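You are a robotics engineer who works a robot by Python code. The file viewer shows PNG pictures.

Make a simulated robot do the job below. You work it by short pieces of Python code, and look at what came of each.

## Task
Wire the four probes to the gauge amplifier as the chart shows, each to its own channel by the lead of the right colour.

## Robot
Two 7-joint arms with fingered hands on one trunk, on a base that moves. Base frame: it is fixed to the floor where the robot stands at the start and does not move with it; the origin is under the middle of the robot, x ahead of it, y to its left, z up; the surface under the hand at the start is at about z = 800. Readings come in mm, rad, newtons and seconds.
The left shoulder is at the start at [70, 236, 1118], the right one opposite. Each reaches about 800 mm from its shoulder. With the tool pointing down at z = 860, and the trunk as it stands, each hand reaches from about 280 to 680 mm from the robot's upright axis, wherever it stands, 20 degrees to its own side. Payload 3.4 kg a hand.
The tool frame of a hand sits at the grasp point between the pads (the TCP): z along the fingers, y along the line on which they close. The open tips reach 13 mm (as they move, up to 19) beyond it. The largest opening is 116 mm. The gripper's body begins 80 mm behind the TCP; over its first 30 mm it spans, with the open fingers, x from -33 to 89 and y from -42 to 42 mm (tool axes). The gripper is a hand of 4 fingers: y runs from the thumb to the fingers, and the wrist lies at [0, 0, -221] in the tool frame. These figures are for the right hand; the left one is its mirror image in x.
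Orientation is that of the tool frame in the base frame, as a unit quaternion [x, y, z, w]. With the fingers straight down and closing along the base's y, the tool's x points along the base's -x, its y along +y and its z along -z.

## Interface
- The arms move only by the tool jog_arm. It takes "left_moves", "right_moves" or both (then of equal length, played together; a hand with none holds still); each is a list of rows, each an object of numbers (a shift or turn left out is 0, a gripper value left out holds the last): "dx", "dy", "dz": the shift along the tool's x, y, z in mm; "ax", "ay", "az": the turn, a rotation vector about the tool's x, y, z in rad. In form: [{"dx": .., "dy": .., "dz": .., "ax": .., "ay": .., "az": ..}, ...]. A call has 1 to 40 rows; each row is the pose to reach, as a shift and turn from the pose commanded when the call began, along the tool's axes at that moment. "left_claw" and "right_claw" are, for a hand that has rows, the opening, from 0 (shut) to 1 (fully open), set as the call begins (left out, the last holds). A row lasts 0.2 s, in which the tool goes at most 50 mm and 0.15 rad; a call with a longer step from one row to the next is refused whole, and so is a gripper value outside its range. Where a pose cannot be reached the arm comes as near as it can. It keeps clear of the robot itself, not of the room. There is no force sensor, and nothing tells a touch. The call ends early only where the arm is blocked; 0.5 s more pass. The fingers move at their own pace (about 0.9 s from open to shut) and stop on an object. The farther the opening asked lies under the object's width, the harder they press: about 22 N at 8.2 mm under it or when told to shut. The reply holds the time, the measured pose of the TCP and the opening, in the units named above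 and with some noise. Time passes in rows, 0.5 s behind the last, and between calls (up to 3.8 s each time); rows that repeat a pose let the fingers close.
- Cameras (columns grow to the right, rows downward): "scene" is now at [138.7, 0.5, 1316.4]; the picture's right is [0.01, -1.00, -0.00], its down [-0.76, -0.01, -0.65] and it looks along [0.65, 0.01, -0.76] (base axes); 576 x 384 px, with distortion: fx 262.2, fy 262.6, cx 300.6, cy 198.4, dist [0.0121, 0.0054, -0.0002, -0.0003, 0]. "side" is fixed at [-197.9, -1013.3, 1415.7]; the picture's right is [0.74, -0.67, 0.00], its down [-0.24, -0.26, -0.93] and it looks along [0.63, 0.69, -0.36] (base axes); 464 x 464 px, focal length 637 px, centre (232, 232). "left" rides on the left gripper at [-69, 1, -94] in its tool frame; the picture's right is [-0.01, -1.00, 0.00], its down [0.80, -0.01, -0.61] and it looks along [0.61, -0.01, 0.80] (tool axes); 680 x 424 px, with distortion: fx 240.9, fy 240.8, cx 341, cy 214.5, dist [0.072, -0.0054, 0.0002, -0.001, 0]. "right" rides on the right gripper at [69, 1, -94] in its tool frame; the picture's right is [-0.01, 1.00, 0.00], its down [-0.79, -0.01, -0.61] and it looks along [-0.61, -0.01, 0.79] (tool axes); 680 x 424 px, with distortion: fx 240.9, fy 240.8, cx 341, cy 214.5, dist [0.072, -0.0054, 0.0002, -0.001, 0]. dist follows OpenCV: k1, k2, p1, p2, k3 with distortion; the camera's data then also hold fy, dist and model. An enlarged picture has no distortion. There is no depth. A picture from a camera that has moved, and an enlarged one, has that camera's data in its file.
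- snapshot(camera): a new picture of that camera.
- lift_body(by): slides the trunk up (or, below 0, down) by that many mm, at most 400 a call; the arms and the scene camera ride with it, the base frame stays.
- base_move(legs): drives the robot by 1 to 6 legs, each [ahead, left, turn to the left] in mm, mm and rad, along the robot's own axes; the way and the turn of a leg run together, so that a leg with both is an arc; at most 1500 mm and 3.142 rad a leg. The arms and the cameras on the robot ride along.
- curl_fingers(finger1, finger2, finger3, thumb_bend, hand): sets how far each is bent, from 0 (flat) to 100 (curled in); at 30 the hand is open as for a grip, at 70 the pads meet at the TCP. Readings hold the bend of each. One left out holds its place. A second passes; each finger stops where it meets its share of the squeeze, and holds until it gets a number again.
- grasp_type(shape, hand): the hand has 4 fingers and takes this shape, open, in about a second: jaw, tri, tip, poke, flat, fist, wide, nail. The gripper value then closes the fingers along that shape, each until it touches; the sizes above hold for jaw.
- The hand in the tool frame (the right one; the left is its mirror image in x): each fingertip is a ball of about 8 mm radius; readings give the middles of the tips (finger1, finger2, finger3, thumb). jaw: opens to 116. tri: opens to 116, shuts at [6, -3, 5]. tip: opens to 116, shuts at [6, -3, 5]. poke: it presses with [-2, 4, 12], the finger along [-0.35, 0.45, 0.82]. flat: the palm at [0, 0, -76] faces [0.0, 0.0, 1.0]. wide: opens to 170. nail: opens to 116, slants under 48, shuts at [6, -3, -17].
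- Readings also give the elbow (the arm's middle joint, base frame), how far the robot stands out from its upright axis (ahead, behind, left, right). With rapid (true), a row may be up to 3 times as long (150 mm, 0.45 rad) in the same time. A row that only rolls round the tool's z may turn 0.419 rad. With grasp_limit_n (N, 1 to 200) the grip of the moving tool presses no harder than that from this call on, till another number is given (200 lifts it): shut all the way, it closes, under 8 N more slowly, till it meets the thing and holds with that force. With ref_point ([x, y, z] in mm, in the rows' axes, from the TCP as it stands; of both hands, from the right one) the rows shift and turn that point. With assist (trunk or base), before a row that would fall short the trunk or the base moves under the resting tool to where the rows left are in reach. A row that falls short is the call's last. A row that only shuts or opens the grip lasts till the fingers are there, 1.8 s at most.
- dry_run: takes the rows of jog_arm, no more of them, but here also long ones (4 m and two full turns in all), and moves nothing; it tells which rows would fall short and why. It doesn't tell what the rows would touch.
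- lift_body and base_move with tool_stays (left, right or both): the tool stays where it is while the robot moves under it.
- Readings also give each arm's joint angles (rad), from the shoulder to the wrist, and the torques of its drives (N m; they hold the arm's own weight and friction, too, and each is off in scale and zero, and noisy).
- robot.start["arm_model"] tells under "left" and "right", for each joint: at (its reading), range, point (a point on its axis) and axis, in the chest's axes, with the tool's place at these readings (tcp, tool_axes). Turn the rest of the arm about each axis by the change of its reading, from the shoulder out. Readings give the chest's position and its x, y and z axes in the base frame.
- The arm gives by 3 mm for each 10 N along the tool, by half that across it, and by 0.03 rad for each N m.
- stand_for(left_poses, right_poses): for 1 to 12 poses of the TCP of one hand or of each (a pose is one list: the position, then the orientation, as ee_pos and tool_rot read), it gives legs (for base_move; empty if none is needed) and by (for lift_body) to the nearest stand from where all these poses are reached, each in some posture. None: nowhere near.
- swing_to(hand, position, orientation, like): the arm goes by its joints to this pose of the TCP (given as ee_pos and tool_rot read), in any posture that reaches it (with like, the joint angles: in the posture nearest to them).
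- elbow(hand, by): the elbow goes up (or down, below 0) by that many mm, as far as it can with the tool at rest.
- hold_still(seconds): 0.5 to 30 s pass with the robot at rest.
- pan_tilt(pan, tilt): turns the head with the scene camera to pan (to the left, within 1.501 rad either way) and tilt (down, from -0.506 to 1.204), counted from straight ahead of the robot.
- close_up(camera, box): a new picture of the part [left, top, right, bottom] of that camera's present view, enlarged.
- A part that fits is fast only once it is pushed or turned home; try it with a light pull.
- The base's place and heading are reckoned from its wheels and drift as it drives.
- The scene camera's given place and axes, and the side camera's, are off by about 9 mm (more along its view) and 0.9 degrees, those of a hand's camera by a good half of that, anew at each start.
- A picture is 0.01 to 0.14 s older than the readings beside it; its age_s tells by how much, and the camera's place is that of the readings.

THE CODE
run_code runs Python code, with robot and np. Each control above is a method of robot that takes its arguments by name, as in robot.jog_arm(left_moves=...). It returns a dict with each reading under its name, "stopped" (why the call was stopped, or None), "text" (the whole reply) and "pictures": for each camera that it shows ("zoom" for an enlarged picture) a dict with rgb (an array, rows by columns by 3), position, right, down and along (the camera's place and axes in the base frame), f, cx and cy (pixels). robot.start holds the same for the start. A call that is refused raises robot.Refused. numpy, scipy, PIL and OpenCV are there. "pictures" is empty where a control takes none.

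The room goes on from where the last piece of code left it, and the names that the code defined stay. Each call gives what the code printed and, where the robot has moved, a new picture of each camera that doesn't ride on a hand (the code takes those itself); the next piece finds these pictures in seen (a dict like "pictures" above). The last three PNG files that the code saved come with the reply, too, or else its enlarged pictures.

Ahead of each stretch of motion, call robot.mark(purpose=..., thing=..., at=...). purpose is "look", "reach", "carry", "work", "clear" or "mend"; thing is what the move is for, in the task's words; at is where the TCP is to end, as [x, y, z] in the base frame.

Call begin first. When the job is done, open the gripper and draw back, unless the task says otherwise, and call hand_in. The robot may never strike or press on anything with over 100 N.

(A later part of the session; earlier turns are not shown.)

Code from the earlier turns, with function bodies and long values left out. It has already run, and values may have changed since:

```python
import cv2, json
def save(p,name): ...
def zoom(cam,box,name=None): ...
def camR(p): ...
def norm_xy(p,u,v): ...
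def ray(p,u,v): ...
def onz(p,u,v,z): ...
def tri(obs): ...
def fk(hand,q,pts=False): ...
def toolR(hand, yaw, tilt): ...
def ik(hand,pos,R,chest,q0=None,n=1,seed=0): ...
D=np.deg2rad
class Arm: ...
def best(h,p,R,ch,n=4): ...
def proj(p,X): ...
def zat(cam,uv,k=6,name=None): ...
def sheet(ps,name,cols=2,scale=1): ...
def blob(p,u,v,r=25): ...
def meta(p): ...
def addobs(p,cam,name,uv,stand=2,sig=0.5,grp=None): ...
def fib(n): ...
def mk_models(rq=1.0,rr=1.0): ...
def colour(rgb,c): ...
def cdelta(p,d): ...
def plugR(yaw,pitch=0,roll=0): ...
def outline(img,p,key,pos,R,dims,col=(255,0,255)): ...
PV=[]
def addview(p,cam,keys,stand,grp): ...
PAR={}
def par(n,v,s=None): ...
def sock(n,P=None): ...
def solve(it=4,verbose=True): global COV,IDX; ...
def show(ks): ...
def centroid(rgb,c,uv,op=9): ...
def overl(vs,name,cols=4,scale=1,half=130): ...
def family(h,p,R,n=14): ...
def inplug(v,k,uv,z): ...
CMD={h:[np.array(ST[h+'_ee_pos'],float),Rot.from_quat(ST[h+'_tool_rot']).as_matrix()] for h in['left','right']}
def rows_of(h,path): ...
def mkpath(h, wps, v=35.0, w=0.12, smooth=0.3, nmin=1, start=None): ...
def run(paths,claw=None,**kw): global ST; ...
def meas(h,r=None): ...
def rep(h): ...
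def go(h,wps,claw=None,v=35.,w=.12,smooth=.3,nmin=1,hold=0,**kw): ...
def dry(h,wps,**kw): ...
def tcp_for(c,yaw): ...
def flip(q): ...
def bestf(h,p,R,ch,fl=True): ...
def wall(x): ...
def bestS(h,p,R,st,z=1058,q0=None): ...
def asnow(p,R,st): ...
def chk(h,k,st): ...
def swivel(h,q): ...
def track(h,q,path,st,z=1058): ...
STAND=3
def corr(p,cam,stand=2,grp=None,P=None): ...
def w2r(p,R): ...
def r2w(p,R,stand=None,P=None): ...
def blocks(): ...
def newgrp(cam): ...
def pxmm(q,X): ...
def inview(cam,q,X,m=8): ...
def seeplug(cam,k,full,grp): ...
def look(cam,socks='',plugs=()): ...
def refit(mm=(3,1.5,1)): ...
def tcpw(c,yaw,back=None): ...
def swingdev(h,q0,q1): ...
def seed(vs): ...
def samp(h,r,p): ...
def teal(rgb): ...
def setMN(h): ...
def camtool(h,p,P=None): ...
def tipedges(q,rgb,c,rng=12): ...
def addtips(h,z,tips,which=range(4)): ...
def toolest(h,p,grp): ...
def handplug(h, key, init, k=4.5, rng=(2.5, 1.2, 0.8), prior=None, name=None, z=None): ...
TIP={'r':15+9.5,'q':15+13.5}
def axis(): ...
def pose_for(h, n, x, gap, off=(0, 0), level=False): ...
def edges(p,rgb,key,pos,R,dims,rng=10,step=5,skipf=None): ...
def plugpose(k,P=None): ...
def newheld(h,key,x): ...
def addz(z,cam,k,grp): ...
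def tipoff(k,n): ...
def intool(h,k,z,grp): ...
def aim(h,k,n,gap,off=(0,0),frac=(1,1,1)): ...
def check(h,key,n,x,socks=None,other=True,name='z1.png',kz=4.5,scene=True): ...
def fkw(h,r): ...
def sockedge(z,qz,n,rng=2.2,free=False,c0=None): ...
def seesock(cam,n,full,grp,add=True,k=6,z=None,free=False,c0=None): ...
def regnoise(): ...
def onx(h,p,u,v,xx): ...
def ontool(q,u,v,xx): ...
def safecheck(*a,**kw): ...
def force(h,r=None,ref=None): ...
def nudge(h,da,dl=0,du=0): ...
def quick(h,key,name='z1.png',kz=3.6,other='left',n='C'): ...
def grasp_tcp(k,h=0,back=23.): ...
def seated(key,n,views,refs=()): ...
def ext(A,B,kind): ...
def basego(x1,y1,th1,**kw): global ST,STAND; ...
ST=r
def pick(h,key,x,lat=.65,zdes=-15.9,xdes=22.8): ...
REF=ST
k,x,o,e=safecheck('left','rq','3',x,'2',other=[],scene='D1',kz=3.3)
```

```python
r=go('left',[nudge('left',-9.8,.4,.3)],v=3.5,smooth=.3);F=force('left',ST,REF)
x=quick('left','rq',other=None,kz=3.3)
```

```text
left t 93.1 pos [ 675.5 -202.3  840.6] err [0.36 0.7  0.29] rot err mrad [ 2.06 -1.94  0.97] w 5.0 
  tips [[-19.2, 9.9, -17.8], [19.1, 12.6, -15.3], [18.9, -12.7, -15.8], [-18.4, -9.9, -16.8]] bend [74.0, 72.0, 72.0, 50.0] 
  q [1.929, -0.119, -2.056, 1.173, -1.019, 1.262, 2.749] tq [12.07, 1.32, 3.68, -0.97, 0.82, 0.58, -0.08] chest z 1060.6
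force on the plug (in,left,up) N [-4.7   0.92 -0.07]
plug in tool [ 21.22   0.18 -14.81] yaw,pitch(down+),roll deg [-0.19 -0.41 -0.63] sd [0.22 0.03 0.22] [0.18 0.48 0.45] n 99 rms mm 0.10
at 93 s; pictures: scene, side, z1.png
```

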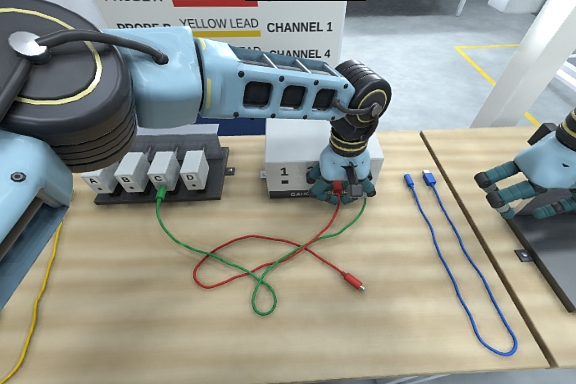

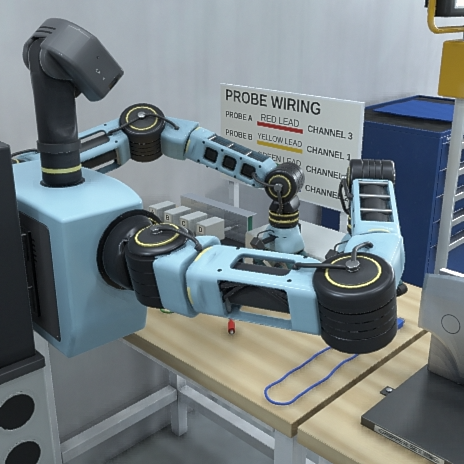

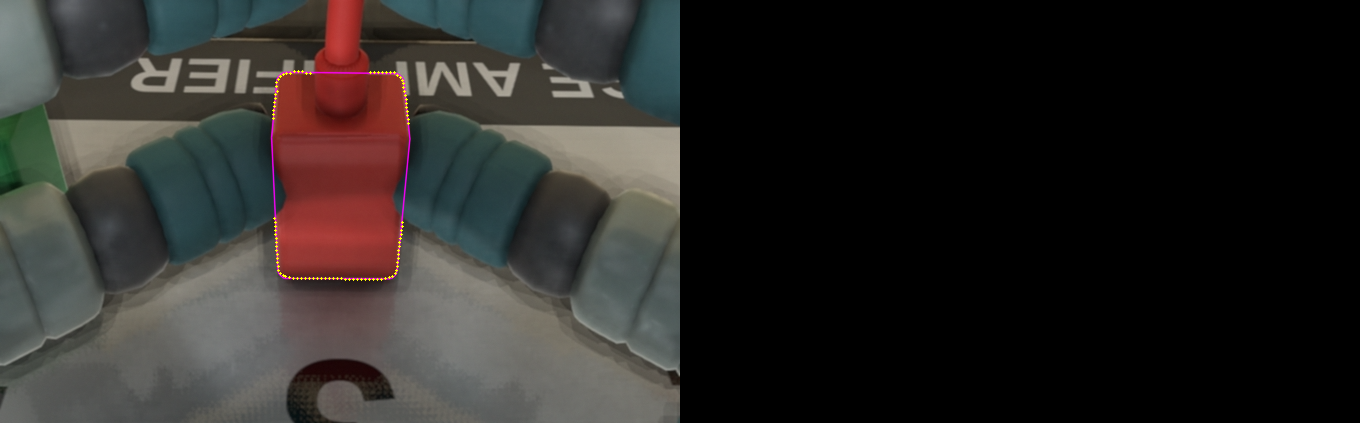

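```python
def locate(key,newkey,uv,yaw,cams=('scene',)):
    fs=robot.snapshot(camera='scene')['pictures']['scene'];c=onz(corr(fs,'scene',STAND),*uv,807.5)
    par('P'+newkey,[c[0],c[1],yaw],[10,10,.4]);vs=[]
    for cam in cams:
        fo=robot.snapshot(camera=cam)['pictures'][cam];v=seeplug(cam,newkey,fo,newgrp(cam) if cam!='side' else None)
        if v: vs.append(v)
    seed(vs);refit((3,2,1));overl(vs,'z2.png',half=130);print(newkey,PAR['P'+newkey][:2],np.degrees(PAR['P'+newkey][2]))
locate('rr','rrB',(353,281),D(-127),cams=('scene','side'))
robot.mark(purpose='clear',thing='red lead, flat plug',at=[670,-202,866])
r=run({'left':[tuple(CMD['left'])]},{'left':.27})
robot.mark(purpose='reach',thing='red lead, round plug',at=[float(a) for a in grasp_tcp('rrB')[0]])
p0,R0_=CMD['left'];t,y=grasp_tcp('rrB')
r=go('left',[(p0+[-3,0,24],R0_),w2r([630,-195,880],toolR('left',D(-25),0)),w2r([555,-190,872],toolR('left',y+.45,0)),w2r(t+[4,2,55],toolR('left',y+.05,0)),w2r(t+[0,0,35],toolR('left',y,0))],claw=.235,v=24,w=.125,smooth=.3,hold=1)
f,i,v=look('left','',['rrB']);save(f,'z1.png');g=v[0]['grp'];refit((3,1.5,1))
pe,Re=toolest('left',f,g);print('tool-cmd',pe-r2w(*CMD['left'])[0])
x,z,im2=handplug('left','rr',np.r_[Re.T@(plugpose('rrB')[0]-pe),0,0,0],k=4,prior=[3,3,3,.05,.005,.001],name='z3.png')
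```

```text
chi 0.12216768286687936 4532
chi 0.12145469020406462 4599
chi 0.12084522270317878 4600
chi 0.120921233317289 4600
rrB [ 519.86 -217.45] -130.62206210541643
left t 94.3 pos [ 673.2 -202.6  839.3] err [-1.94  0.4  -1.01] rot err mrad [1.88 4.05 0.97] w 29.2 
  tips [[-19.9, 23.7, -16.9], [19.2, 14.7, -22.7], [19.2, -15.8, -23.2], [-19.4, -23.5, -17.2]] bend [63.0, 72.0, 72.0, 48.0] 
  q [1.925, -0.119, -2.056, 1.175, -1.016, 1.264, 2.749] tq [14.12, 2.14, 4.54, -2.73, 0.26, 0.13, -0.11] chest z 1060.7
left t 100.4 pos [ 535.2 -199.9  827.1] err [0.2  0.86 0.7 ] rot err mrad [ 4.47 -0.15  2.79] w 28.0 
  tips [[-18.8, 22.3, -17.7], [18.5, 22.2, -16.5], [18.4, -21.8, -17.7], [-18.5, -22.6, -19.1]] bend [65.0, 64.0, 65.0, 48.0] 
  q [1.869, 0.042, -1.838, 1.778, -1.325, 1.272, 0.96] tq [11.26, 1.27, 4.77, -1.11, 0.05, 0.12, -0.11] chest z 1058.9
chi 0.12220706229405684 4637
chi 0.12036849110789122 4637
chi 0.12027008749375197 4637
tool-cmd [-1.89  0.7   0.42]
plug in tool [23.   -1.94 19.62] yaw,pitch(down+),roll deg [-0.31 -0.11  0.  ] sd [0.17 0.02 0.21] [0.12 0.28 0.06] n 122 rms mm 0.08
at 100 s; pictures: scene, side, z2.png, z1.png, z3.png
```

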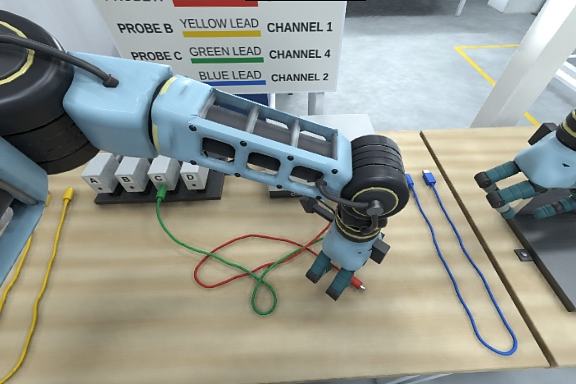

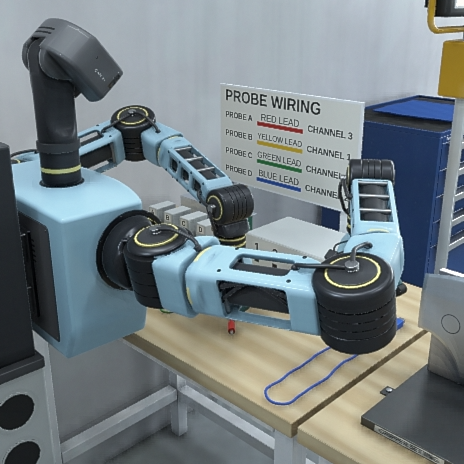

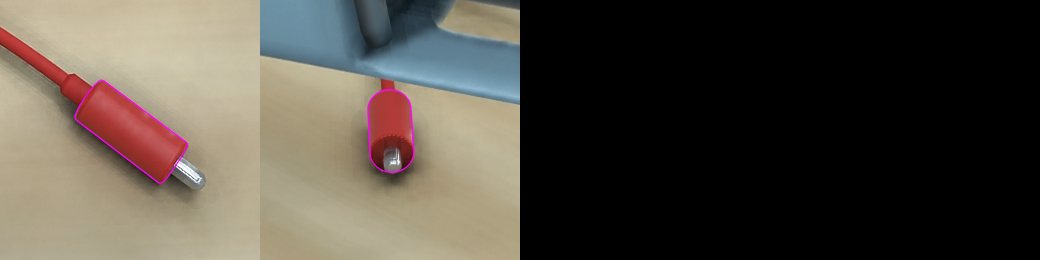

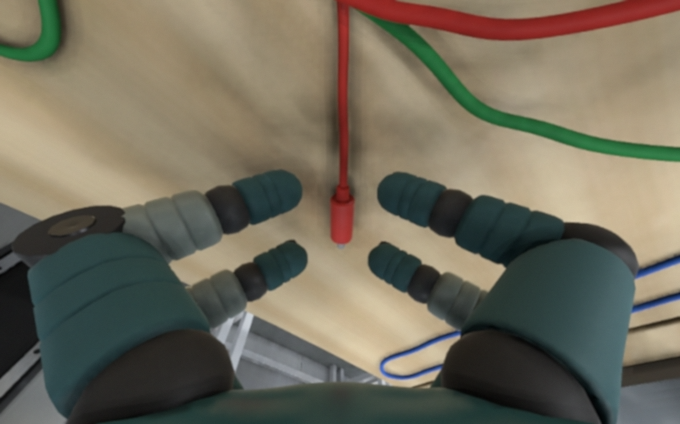

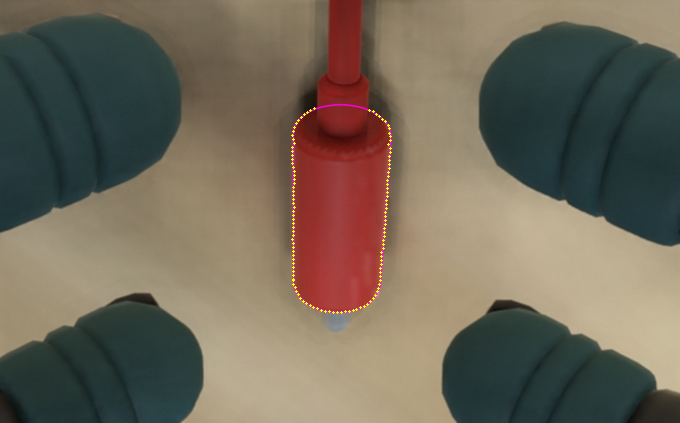

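```python
x=pick('left','rr',x,lat=.8,zdes=-17.6)
```

```text
left t 101.6 pos [ 534.7 -202.4  791.6] err [-1.45 -0.39  2.41] rot err mrad [ 4.47 -0.16  8.24] w 28.3 
  tips [[-18.8, 22.3, -17.7], [18.5, 21.6, -18.5], [18.4, -21.8, -17.7], [-18.5, -22.6, -19.1]] bend [65.0, 65.0, 65.0, 48.0] 
  q [1.81, 0.012, -1.902, 1.759, -1.388, 1.215, 0.972] tq [9.16, 0.29, 3.39, -0.58, -0.12, -0.11, -0.08] chest z 1059.0
plug in tool [ 21.88  -0.67 -16.15] yaw,pitch(down+),roll deg [-0.46  0.17  0.01] sd [0.24 0.02 0.21] [0.12 0.38 0.57] n 110 rms mm 0.09
left t 102.5 pos [ 534.7 -202.7  791.5] err [-1.45 -0.69  2.31] rot err mrad [ 3.48 -2.81  8.24] w 10.9 
  tips [[-18.9, 12.7, -16.7], [18.9, 13.9, -18.7], [18.7, -14.1, -17.8], [-19.1, -13.0, -16.5]] bend [72.0, 72.0, 72.0, 48.0] 
  q [1.81, 0.012, -1.902, 1.759, -1.388, 1.213, 0.972] tq [9.57, -0.08, 3.21, -0.37, 0.19, 0.23, -0.11] chest z 1058.9
plug in tool [ 21.73   0.11 -16.2 ] yaw,pitch(down+),roll deg [-0.57 -0.36  0.01] sd [0.39 0.03 0.37] [0.15 0.63 0.06] n 83 rms mm 0.11
at 102 s; pictures: scene, side, z1.png
```

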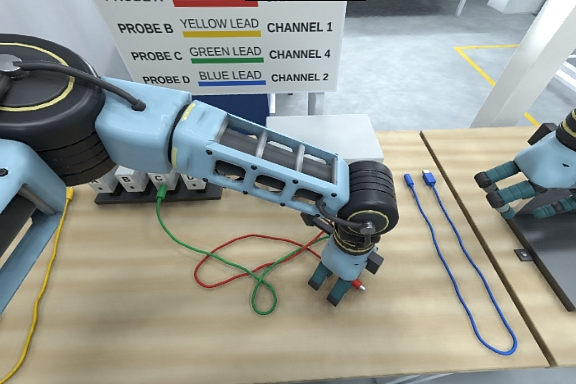

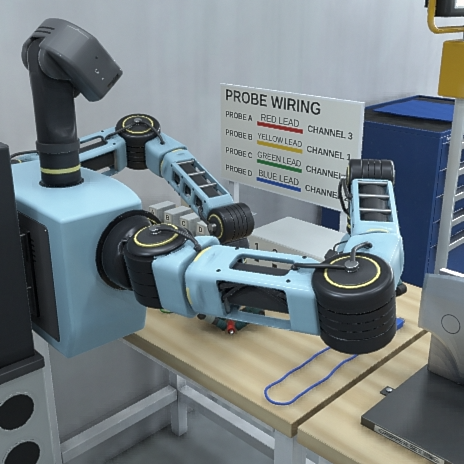

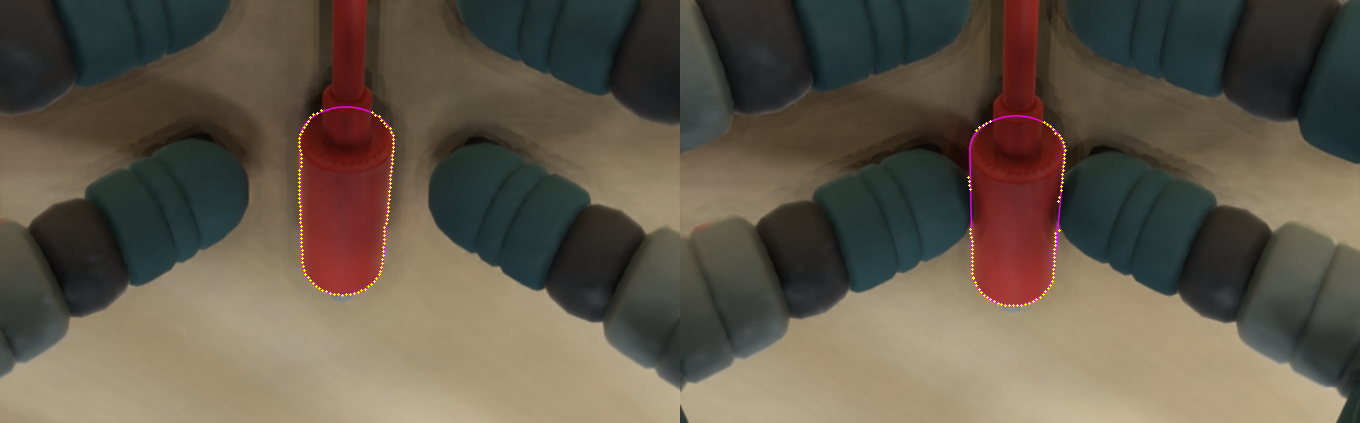

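```python
x,z,im=handplug('left','rr',x,k=3,prior=[3,3,3,.1,.03,.001],name='z1.png')
p0,R0_=CMD['left'];xh=np.array([21.8,.1,-14.6,0,0,0]);pt,Rt=w2r(*pose_for('left','A',xh,10))
pa=mkpath('left',[(p0+[0,0,20],R0_)],v=8,smooth=0)
wp1=[w2r([545,-185,860],toolR('left',D(-115),0)),w2r([565,-100,890],toolR('left',D(-60),0)),w2r([585,20,895],toolR('left',D(-5),0)),w2r([598,120,890],toolR('left',D(20),0))]
wp2=[w2r([612,215,868],toolR('left',D(15),0)),(pt+[-16,-4,4],toolR('left',D(5),0)),(pt,Rt)]
pb=mkpath('left',wp1+wp2,v=26,w=.12,smooth=.4,start=pa[-1])
o=track('left',ST['left_joint angles'],pa+pb,(196.6,-126.2,-.0064),1059)
print([(int(a[2][1]),round(a[1][6],2)) for a in o]);print(max(a[2][1]+64-wall(a[2][0]) for a in o))
dry('left',wp1+wp2)
```

```text
plug in tool [ 21.58   0.12 -16.33] yaw,pitch(down+),roll deg [-0.57 -0.16  0.01] sd [0.37 0.03 0.35] [0.16 0.6  0.06] n 82 rms mm 0.10
[(86, np.float64(0.95)), (87, np.float64(0.94)), (88, np.float64(0.94)), (93, np.float64(0.99)), (99, np.float64(1.04)), (105, np.float64(1.1)), (111, np.float64(1.16)), (118, np.float64(1.24)), (125, np.float64(1.32)), (133, np.float64(1.4)), (141, np.float64(1.48)), (150, np.float64(1.57)), (158, np.float64(1.65)), (167, np.float64(1.74)), (175, np.float64(1.83)), (184, np.float64(1.92)), (195, np.float64(2.01)), (207, np.float64(2.1)), (219, np.float64(2.18)), (230, np.float64(2.27)), (242, np.float64(2.35)), (252, np.float64(2.43)), (263, np.float64(2.51)), (273, np.float64(2.59)), (285, np.float64(2.66)), (300, np.float64(2.7)), (314, np.float64(2.74)), (326, np.float64(2.78)), (336, np.float64(2.8)), (345, np.float64(2.73)), (352, np.float64(2.65)), (358, np.float64(2.57)), (363, np.float64(2.5)), (366, np.float64(2.42)), (369, np.float64(2.31)), (372, np.float64(2.21)), (372, np.float64(2.13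)), (368, np.float64(2.08))]
-19.703690674228312
every row is in reach
left fingertips at the last pose, as now bent (base frame): [[610.0, 250.0, 858.0], [648.0, 251.0, 859.0], [646.0, 279.0, 859.0], [608.0, 275.0, 858.0]]
at 102 s; pictures: scene, side, z1.png
```

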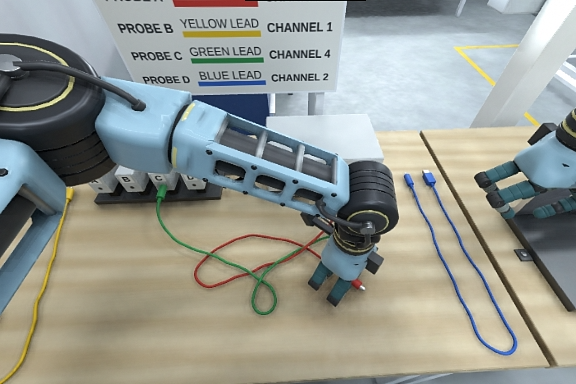

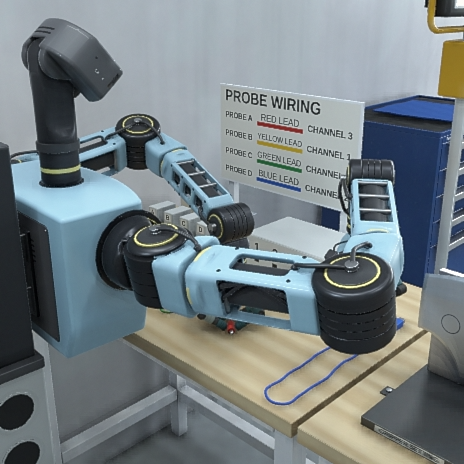

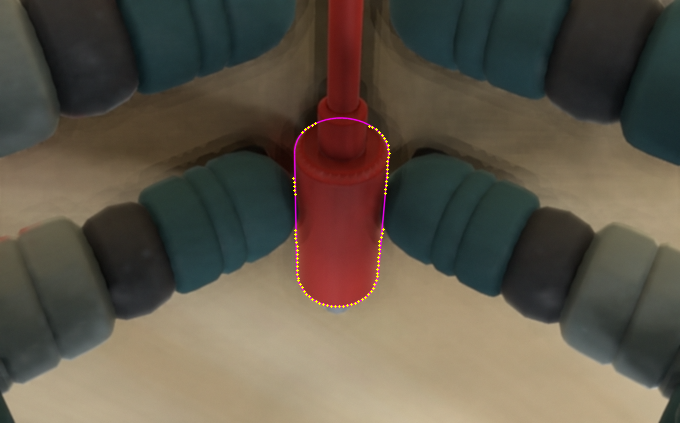

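```python
robot.mark(purpose='carry',thing='red lead, round plug, to probe A',at=[652,264,842])
wp1=[w2r([545,-185,860],toolR('left',D(-115),0)),w2r([565,-105,888],toolR('left',D(-62),0)),w2r([585,10,892],toolR('left',D(-14),0)),w2r([598,120,888],toolR('left',D(3),0))]
pb=mkpath('left',wp1,v=26,w=.125,smooth=.35,start=pa[-1])
r=run({'left':[(p0,R0_)]*4+pa+pb});print(r['left_elbow'],r['stands out'])
x,z,im=handplug('left','rr',xh,k=3,prior=[3,3,3,.1,.15,.001],name='z1.png')
```

```text
left t 109.5 pos [595.7 120.2 889.2] err [-2.43  1.03  1.2 ] rot err mrad [-2.   -0.05  3.55] w 4.0 
  tips [[-18.6, 9.9, -18.0], [18.8, 11.3, -16.6], [19.2, -11.3, -17.2], [-19.1, -10.6, -16.7]] bend [74.0, 73.0, 73.0, 50.0] 
  q [2.286, 1.098, -2.196, 2.128, -1.295, 1.438, 2.543] tq [8.05, -5.22, 4.22, -1.38, 0.0, 0.23, -0.16] chest z 1059.6
[389.2, 346.2, 1142.8] [450.0, 263.0, 542.0, 564.0]
plug in tool [ 22.59   0.01 -13.97] yaw,pitch(down+),roll deg [ 1.31 -8.83 -0.  ] sd [0.37 0.03 0.36] [0.14 0.85 0.06] n 73 rms mm 0.12
at 110 s; pictures: scene, side, z1.png
```

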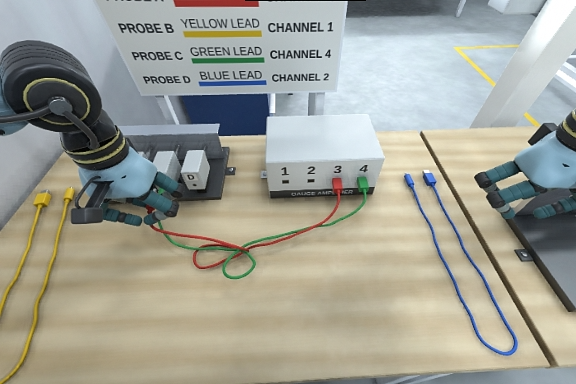

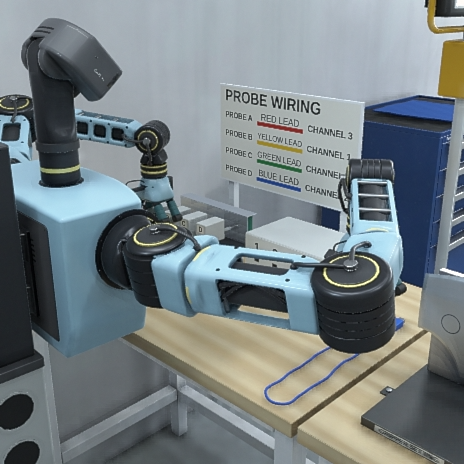

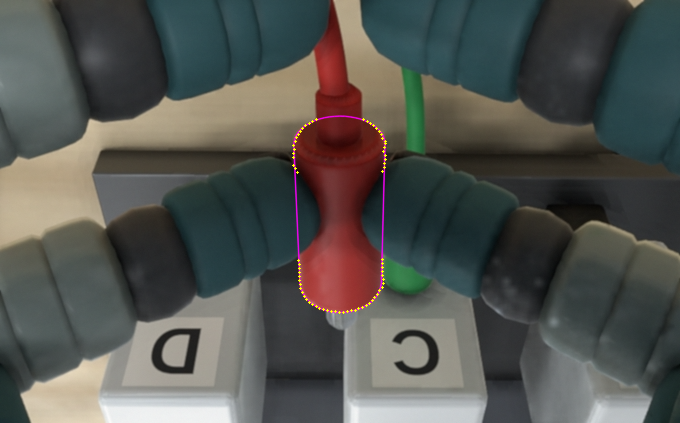

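```python
a=zoom('scene',[140,195,290,295]);save(a,'z1.png');b=zoom('scene',[185,222,281,286]);save(b,'z2.png')
qs=corr(a,'scene',STAND)
cm=cv2.resize(a['rgb'],None,fx=2,fy=2,interpolation=cv2.INTER_CUBIC);save({'rgb':cm},'z1.png');save({'rgb':cv2.resize(b['rgb'],None,fx=2,fy=2,interpolation=cv2.INTER_CUBIC)},'z2.png')
save(robot.snapshot(camera='left')['pictures']['left'],'z3.png')
```

```text
at 110 s; pictures: z1.png, z2.png, z3.png
```

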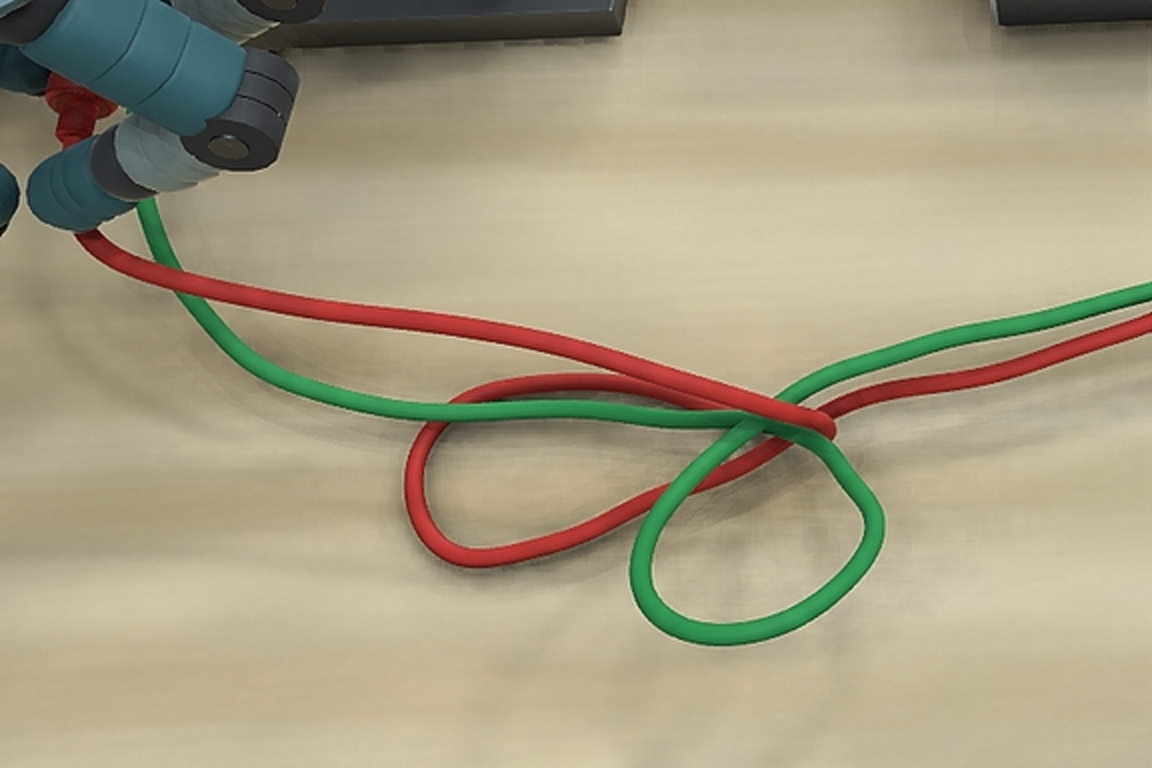

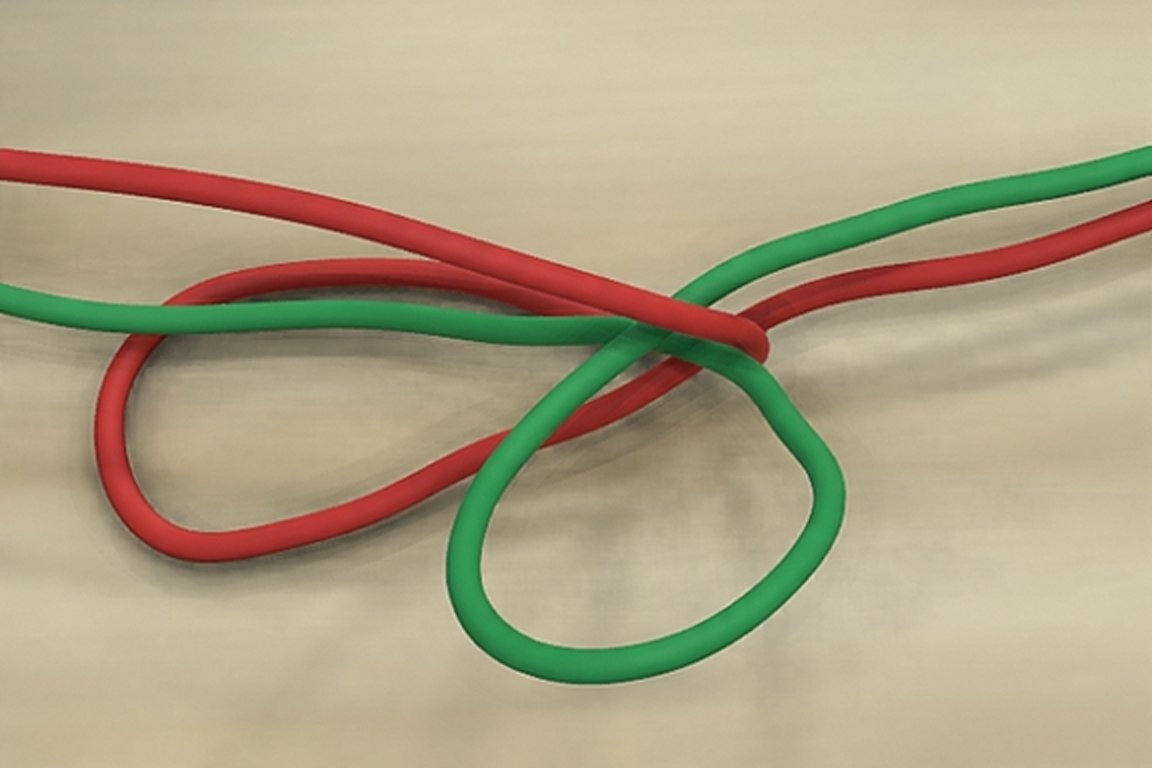

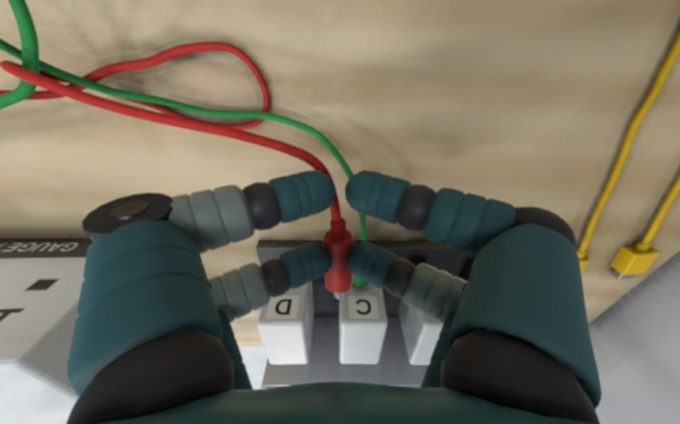

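```python
def pose_for2(h,n,x,gap,off=(0,0),fp=.6):
    a,l,y=axis();kind='r' if n in 'ABCD' else 'q';R0n=toolR(h,0,0)
    Rp=R0n.T@plugR(*x[3:6]);R=plugR(y,x[4]*(1-fp),0)@Rp.T;tip=x[:3]+Rp[:,0]*TIP[kind]
    return sock(n)-a*gap+l*off[0]+np.array([0,0,off[1]])-R@tip,R
pt,Rt=w2r(*pose_for2('left','A',x,11))
r=go('left',[w2r([612,205,872],toolR('left',D(3),0)),(pt+[-14,-6,5],Rt),(pt,Rt)],v=20,smooth=.8,hold=1);print(r['left_elbow'],r['stands out'])
k,x,o,e=safecheck('left','rr','A',x,'AC',other=['side'],scene='D12',kz=3.4)
```

```text
left t 113.2 pos [624.3 264.3 843.1] err [-3.07  1.51  0.97] rot err mrad [ 3.77 -0.29  1.31] w 3.9 
  tips [[-18.6, 9.9, -18.0], [18.9, 10.3, -16.4], [19.3, -9.7, -16.6], [-19.1, -10.6, -16.7]] bend [74.0, 74.0, 74.0, 50.0] 
  q [2.07, 1.314, -2.133, 1.796, -1.428, 1.55, 2.053] tq [8.64, -4.46, 4.99, -0.21, -0.13, 0.29, -0.1] chest z 1060.9
[356.3, 373.9, 1095.6] [497.0, 263.0, 561.0, 564.0]
  left A off (left,up) [0.71 2.08] size [ 0.01 -0.05] inl 1.00 OK
  left C not found
plug in tool [ 23.1    0.61 -10.53] yaw,pitch(down+),roll deg [ 0.21 -7.45  0.  ] sd [0.34 0.03 0.34] [0.17 0.78 0.06] n 71 rms mm 0.12
  scene D off (left,up) [-0.12  0.09] size [-0.01 -0.01] inl 0.90 OK
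  scene 1 off (left,up) [-0.16  0.03] size [0.02 0.  ] inl 0.91 OK
  scene 2 off (left,up) [-0.19  0.13] size [-0.  0.] inl 0.86 OK
chi 0.12286660588548828 4698
chi 0.12125007664192705 4697
tip gap,left,up [15.46  1.11 -3.31] +- [0.32 0.14 0.35] yaw,pitch(down+),roll [-0.97 -2.62  0.08] +- [0.24 0.77 0.06]
in tool [ 23.37   0.62 -10.24] [ 0.24 -7.92  0.  ] tool-cmd [-4.8   1.92  0.9 ] [3.15 0.29 1.3 ]
at 114 s; pictures: scene, side, z1.png
```

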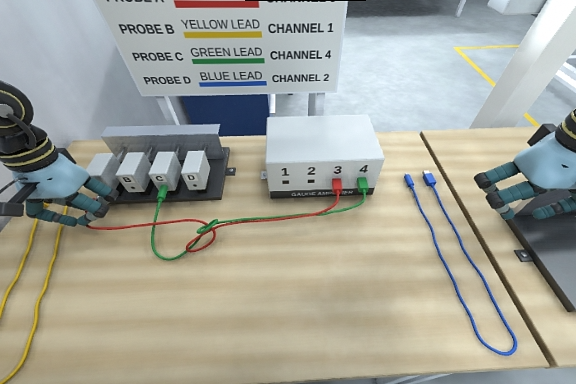

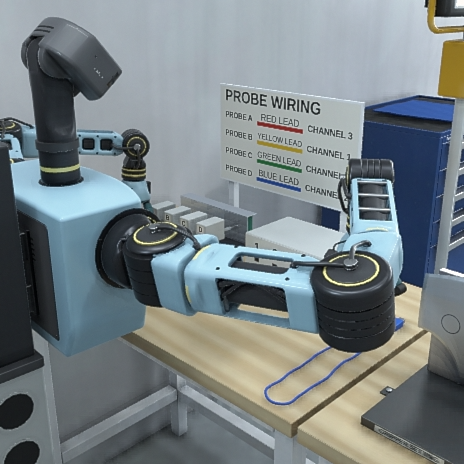

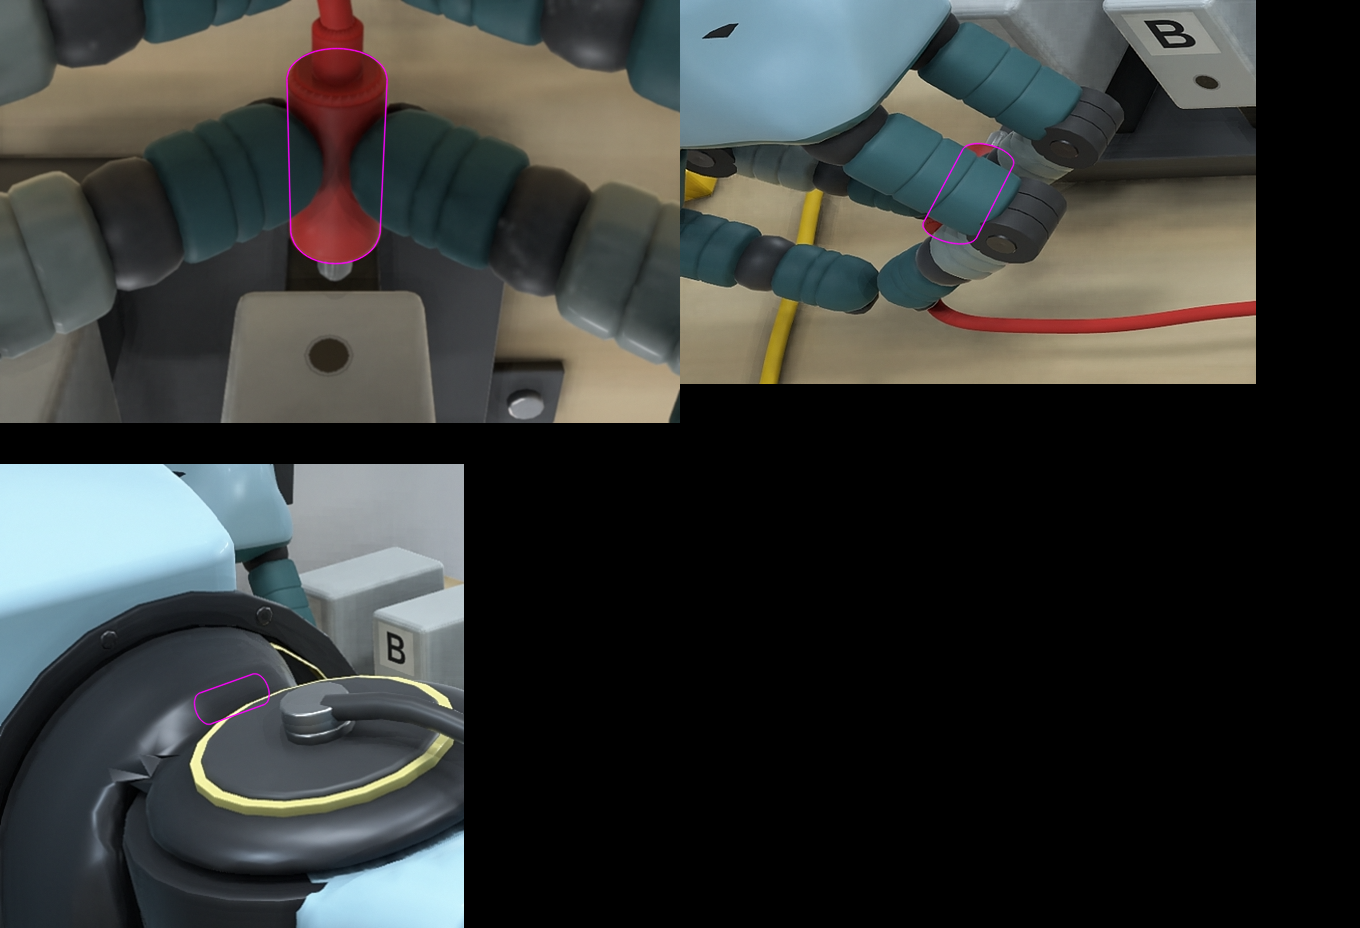

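```python
a=zoom('scene',[140,195,260,275]);save({'rgb':cv2.resize(a['rgb'],None,fx=2,fy=2,interpolation=cv2.INTER_CUBIC)},'z1.png')
b=zoom('scene',[70,160,400,290]);save({'rgb':cv2.resize(b['rgb'],None,fx=2,fy=2,interpolation=cv2.INTER_CUBIC)},'z2.png')
f=robot.snapshot(camera='left')['pictures']['left'];sheet([f,zat('left',(340,225),5)],'z3.png')
```

```text
at 114 s; pictures: z1.png, z2.png, z3.png
```

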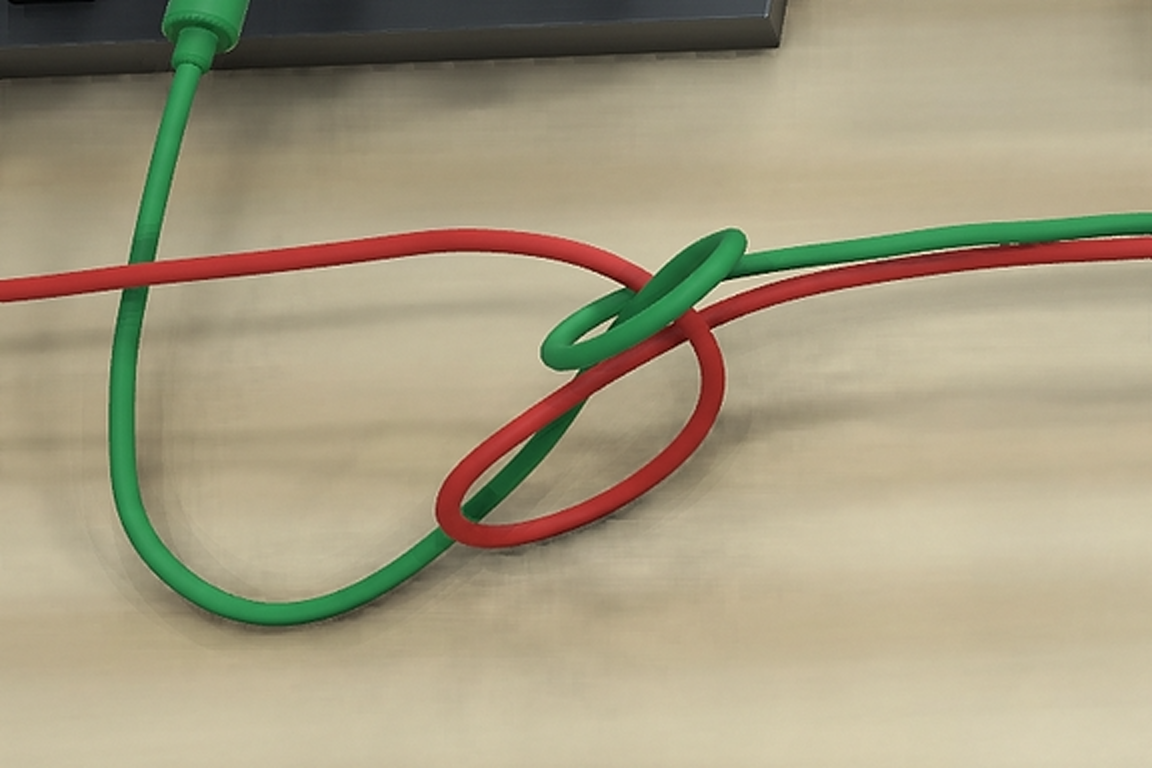

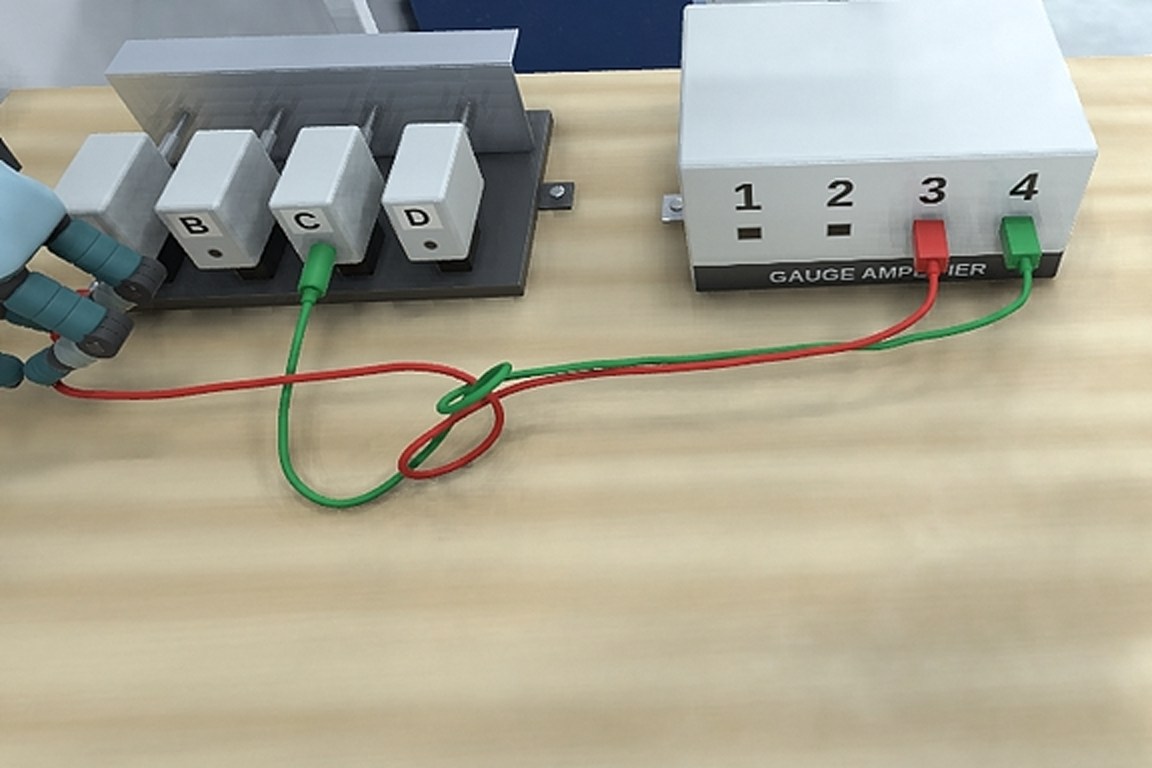

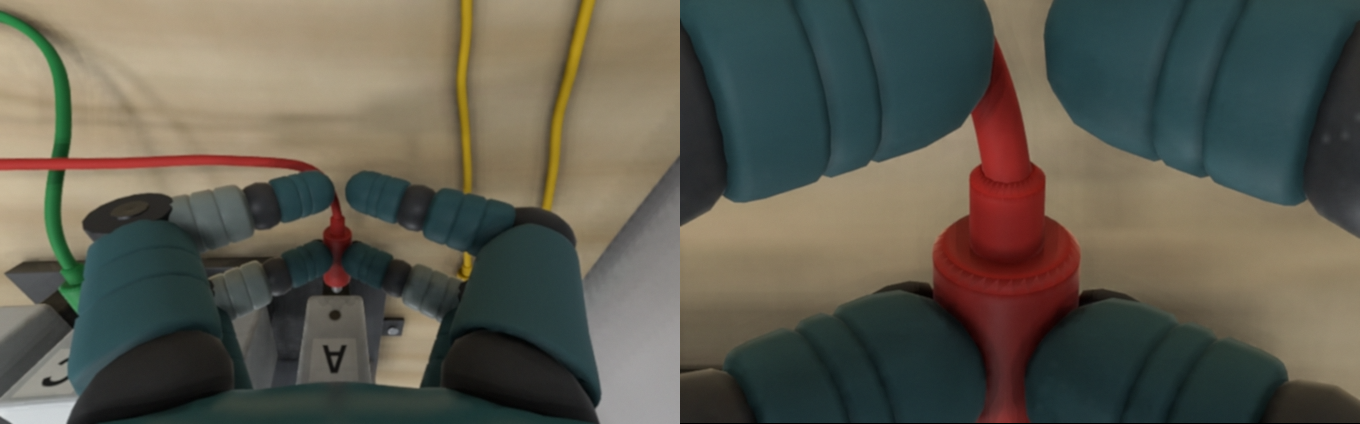

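```python
v=[v for v in PV if v['keys']==[k] and v['cam']=='left'][0]
handplug('left','rr',x,z=dict(v['p'],rgb=v['rgb']),prior=[3,3,3,.1,.15,.001])
x2,z,im=handplug('left','rr',x,k=3.4,prior=[3,3,3,.1,.15,.001],name='z1.png')
print(robot.snapshot(camera='scene')['text'])
```

```text
plug in tool [ 23.15   0.62 -10.45] yaw,pitch(down+),roll deg [ 0.2  -7.56  0.  ] sd [0.33 0.03 0.33] [0.16 0.75 0.06] n 71 rms mm 0.12
plug in tool [ 23.43   0.62 -10.16] yaw,pitch(down+),roll deg [ 0.19 -8.19  0.  ] sd [0.34 0.03 0.34] [0.17 0.79 0.06] n 71 rms mm 0.14
taken
at 114 s; pictures: z1.png
```

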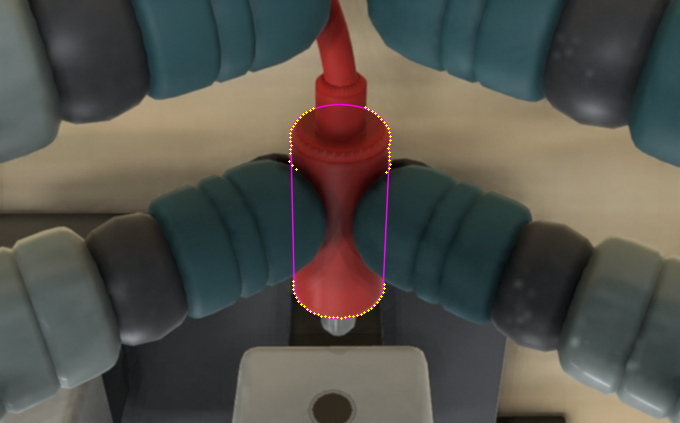

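```python
robot.mark(purpose='mend',thing='red lead, round plug, new grip',at=[597,238,790])
r=go('left',[w2r([608,248,815],toolR('left',D(20),0)),w2r([598,237,804],toolR('left',D(30),0)),w2r([598,237,796.8],toolR('left',D(30),0))],v=10,w=.09,smooth=.7)
x,z,im0=handplug('left','rr',x,k=3,prior=[3,3,3,.1,.15,.001])
r=run({'left':[tuple(CMD['left'])]*5},{'left':.215})
f=robot.snapshot(camera='left')['pictures']['left'];z=zat('left',(340,240),2.5)
sheet([im0,z['rgb']],'z1.png')
```

```text
left t 116.0 pos [594.3 237.8 796.7] err [-3.92  1.57 -0.1 ] rot err mrad [ 2.97 -3.34  2.29] w 3.6 
  tips [[-18.6, 9.9, -18.0], [18.9, 10.3, -16.4], [18.5, -10.1, -17.7], [-19.1, -10.6, -16.7]] bend [74.0, 74.0, 74.0, 50.0] 
  q [1.995, 1.44, -2.154, 2.037, -1.6, 1.401, 2.69] tq [6.16, -4.79, 3.8, -0.12, 0.02, -0.06, -0.17] chest z 1061.1
plug in tool [ 21.95   0.33 -11.76] yaw,pitch(down+),roll deg [-0.25 -3.82  0.  ] sd [0.33 0.03 0.33] [0.15 0.66 0.06] n 64 rms mm 0.15
left t 117.6 pos [594.  237.9 797.5] err [-4.22  1.67  0.7 ] rot err mrad [ 2.97 -3.34  2.29] w 25.3 
  tips [[-20.1, 20.8, -17.3], [19.0, 20.2, -17.6], [19.0, -20.0, -17.2], [-18.5, -20.8, -17.5]] bend [66.0, 66.0, 66.0, 48.0] 
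  q [1.995, 1.44, -2.154, 2.039, -1.6, 1.4, 2.69] tq [6.84, -4.76, 4.51, 0.3, 0.08, 0.11, -0.1] chest z 1061.1
at 118 s; pictures: scene, side, z1.png
```

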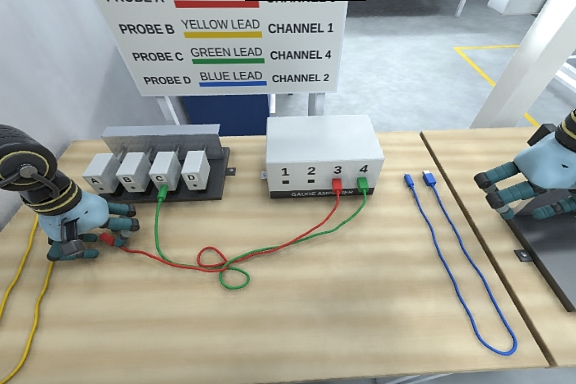

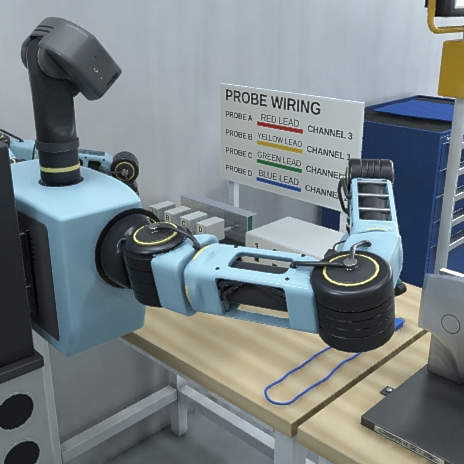

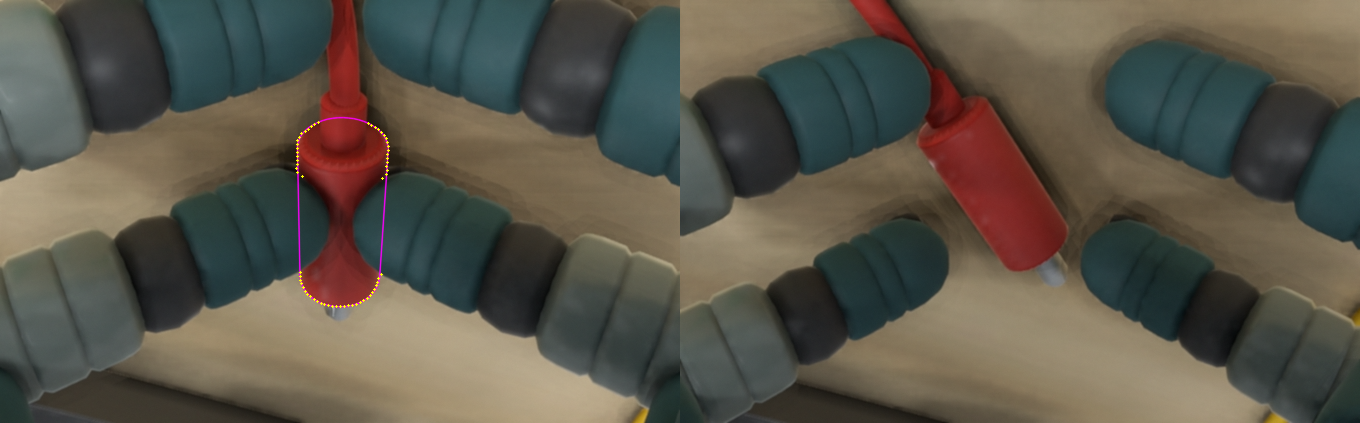

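```python
c=centroid(z['rgb'],'r',np.array([315,185]),op=24);q=camtool('left',z);o_,d_=ray(q,*c);c3=o_+d_*(-10.3-o_[2])/d_[2];print(c3)
x,z,im=handplug('left','rr',np.r_[c3,D(27),0,0],z=z,rng=(3,2,1.2,.8),prior=[3,3,1,.2,.01,.001],name='z1.png')
p,R=CMD['left'];pw=p+R@x[:3];yw=D(30)+x[3];print(pw,np.degrees(yw),ST.get("left joints allow a turn about the tool's z of"))
for psi in (42,46):
    Rn=toolR('left',D(psi),0);pinch=pw-4*np.array([np.cos(yw),np.sin(yw),0]);t=pinch-Rn@[19,0,-17.6]
    print(t);dry('left',[(t+[0,0,8],Rn),(t,Rn)])
```

```text
[  4.29   4.29 -10.3 ]
plug in tool [  2.58   3.74 -13.31] yaw,pitch(down+),roll deg [30.19 -7.56  0.  ] sd [0.16 0.04 0.21] [0.43 0.99 0.06] n 111 rms mm 0.11
[602.32 234.27 810.11] 60.192170030980435 [5.585, -0.175]
[586.21 218.09 792.51]
every row is in reach
left fingertips at the last pose, as now bent (base frame): [[584.0, 191.0, 810.0], [611.0, 217.0, 811.0], [585.0, 247.0, 809.0], [556.0, 222.0, 809.0]]
[587.14 217.14 792.51]
every row is in reach
left fingertips at the last pose, as now bent (base frame): [[587.0, 190.0, 810.0], [612.0, 218.0, 811.0], [584.0, 246.0, 809.0], [557.0, 219.0, 809.0]]
at 118 s; pictures: scene, side, z1.png
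```

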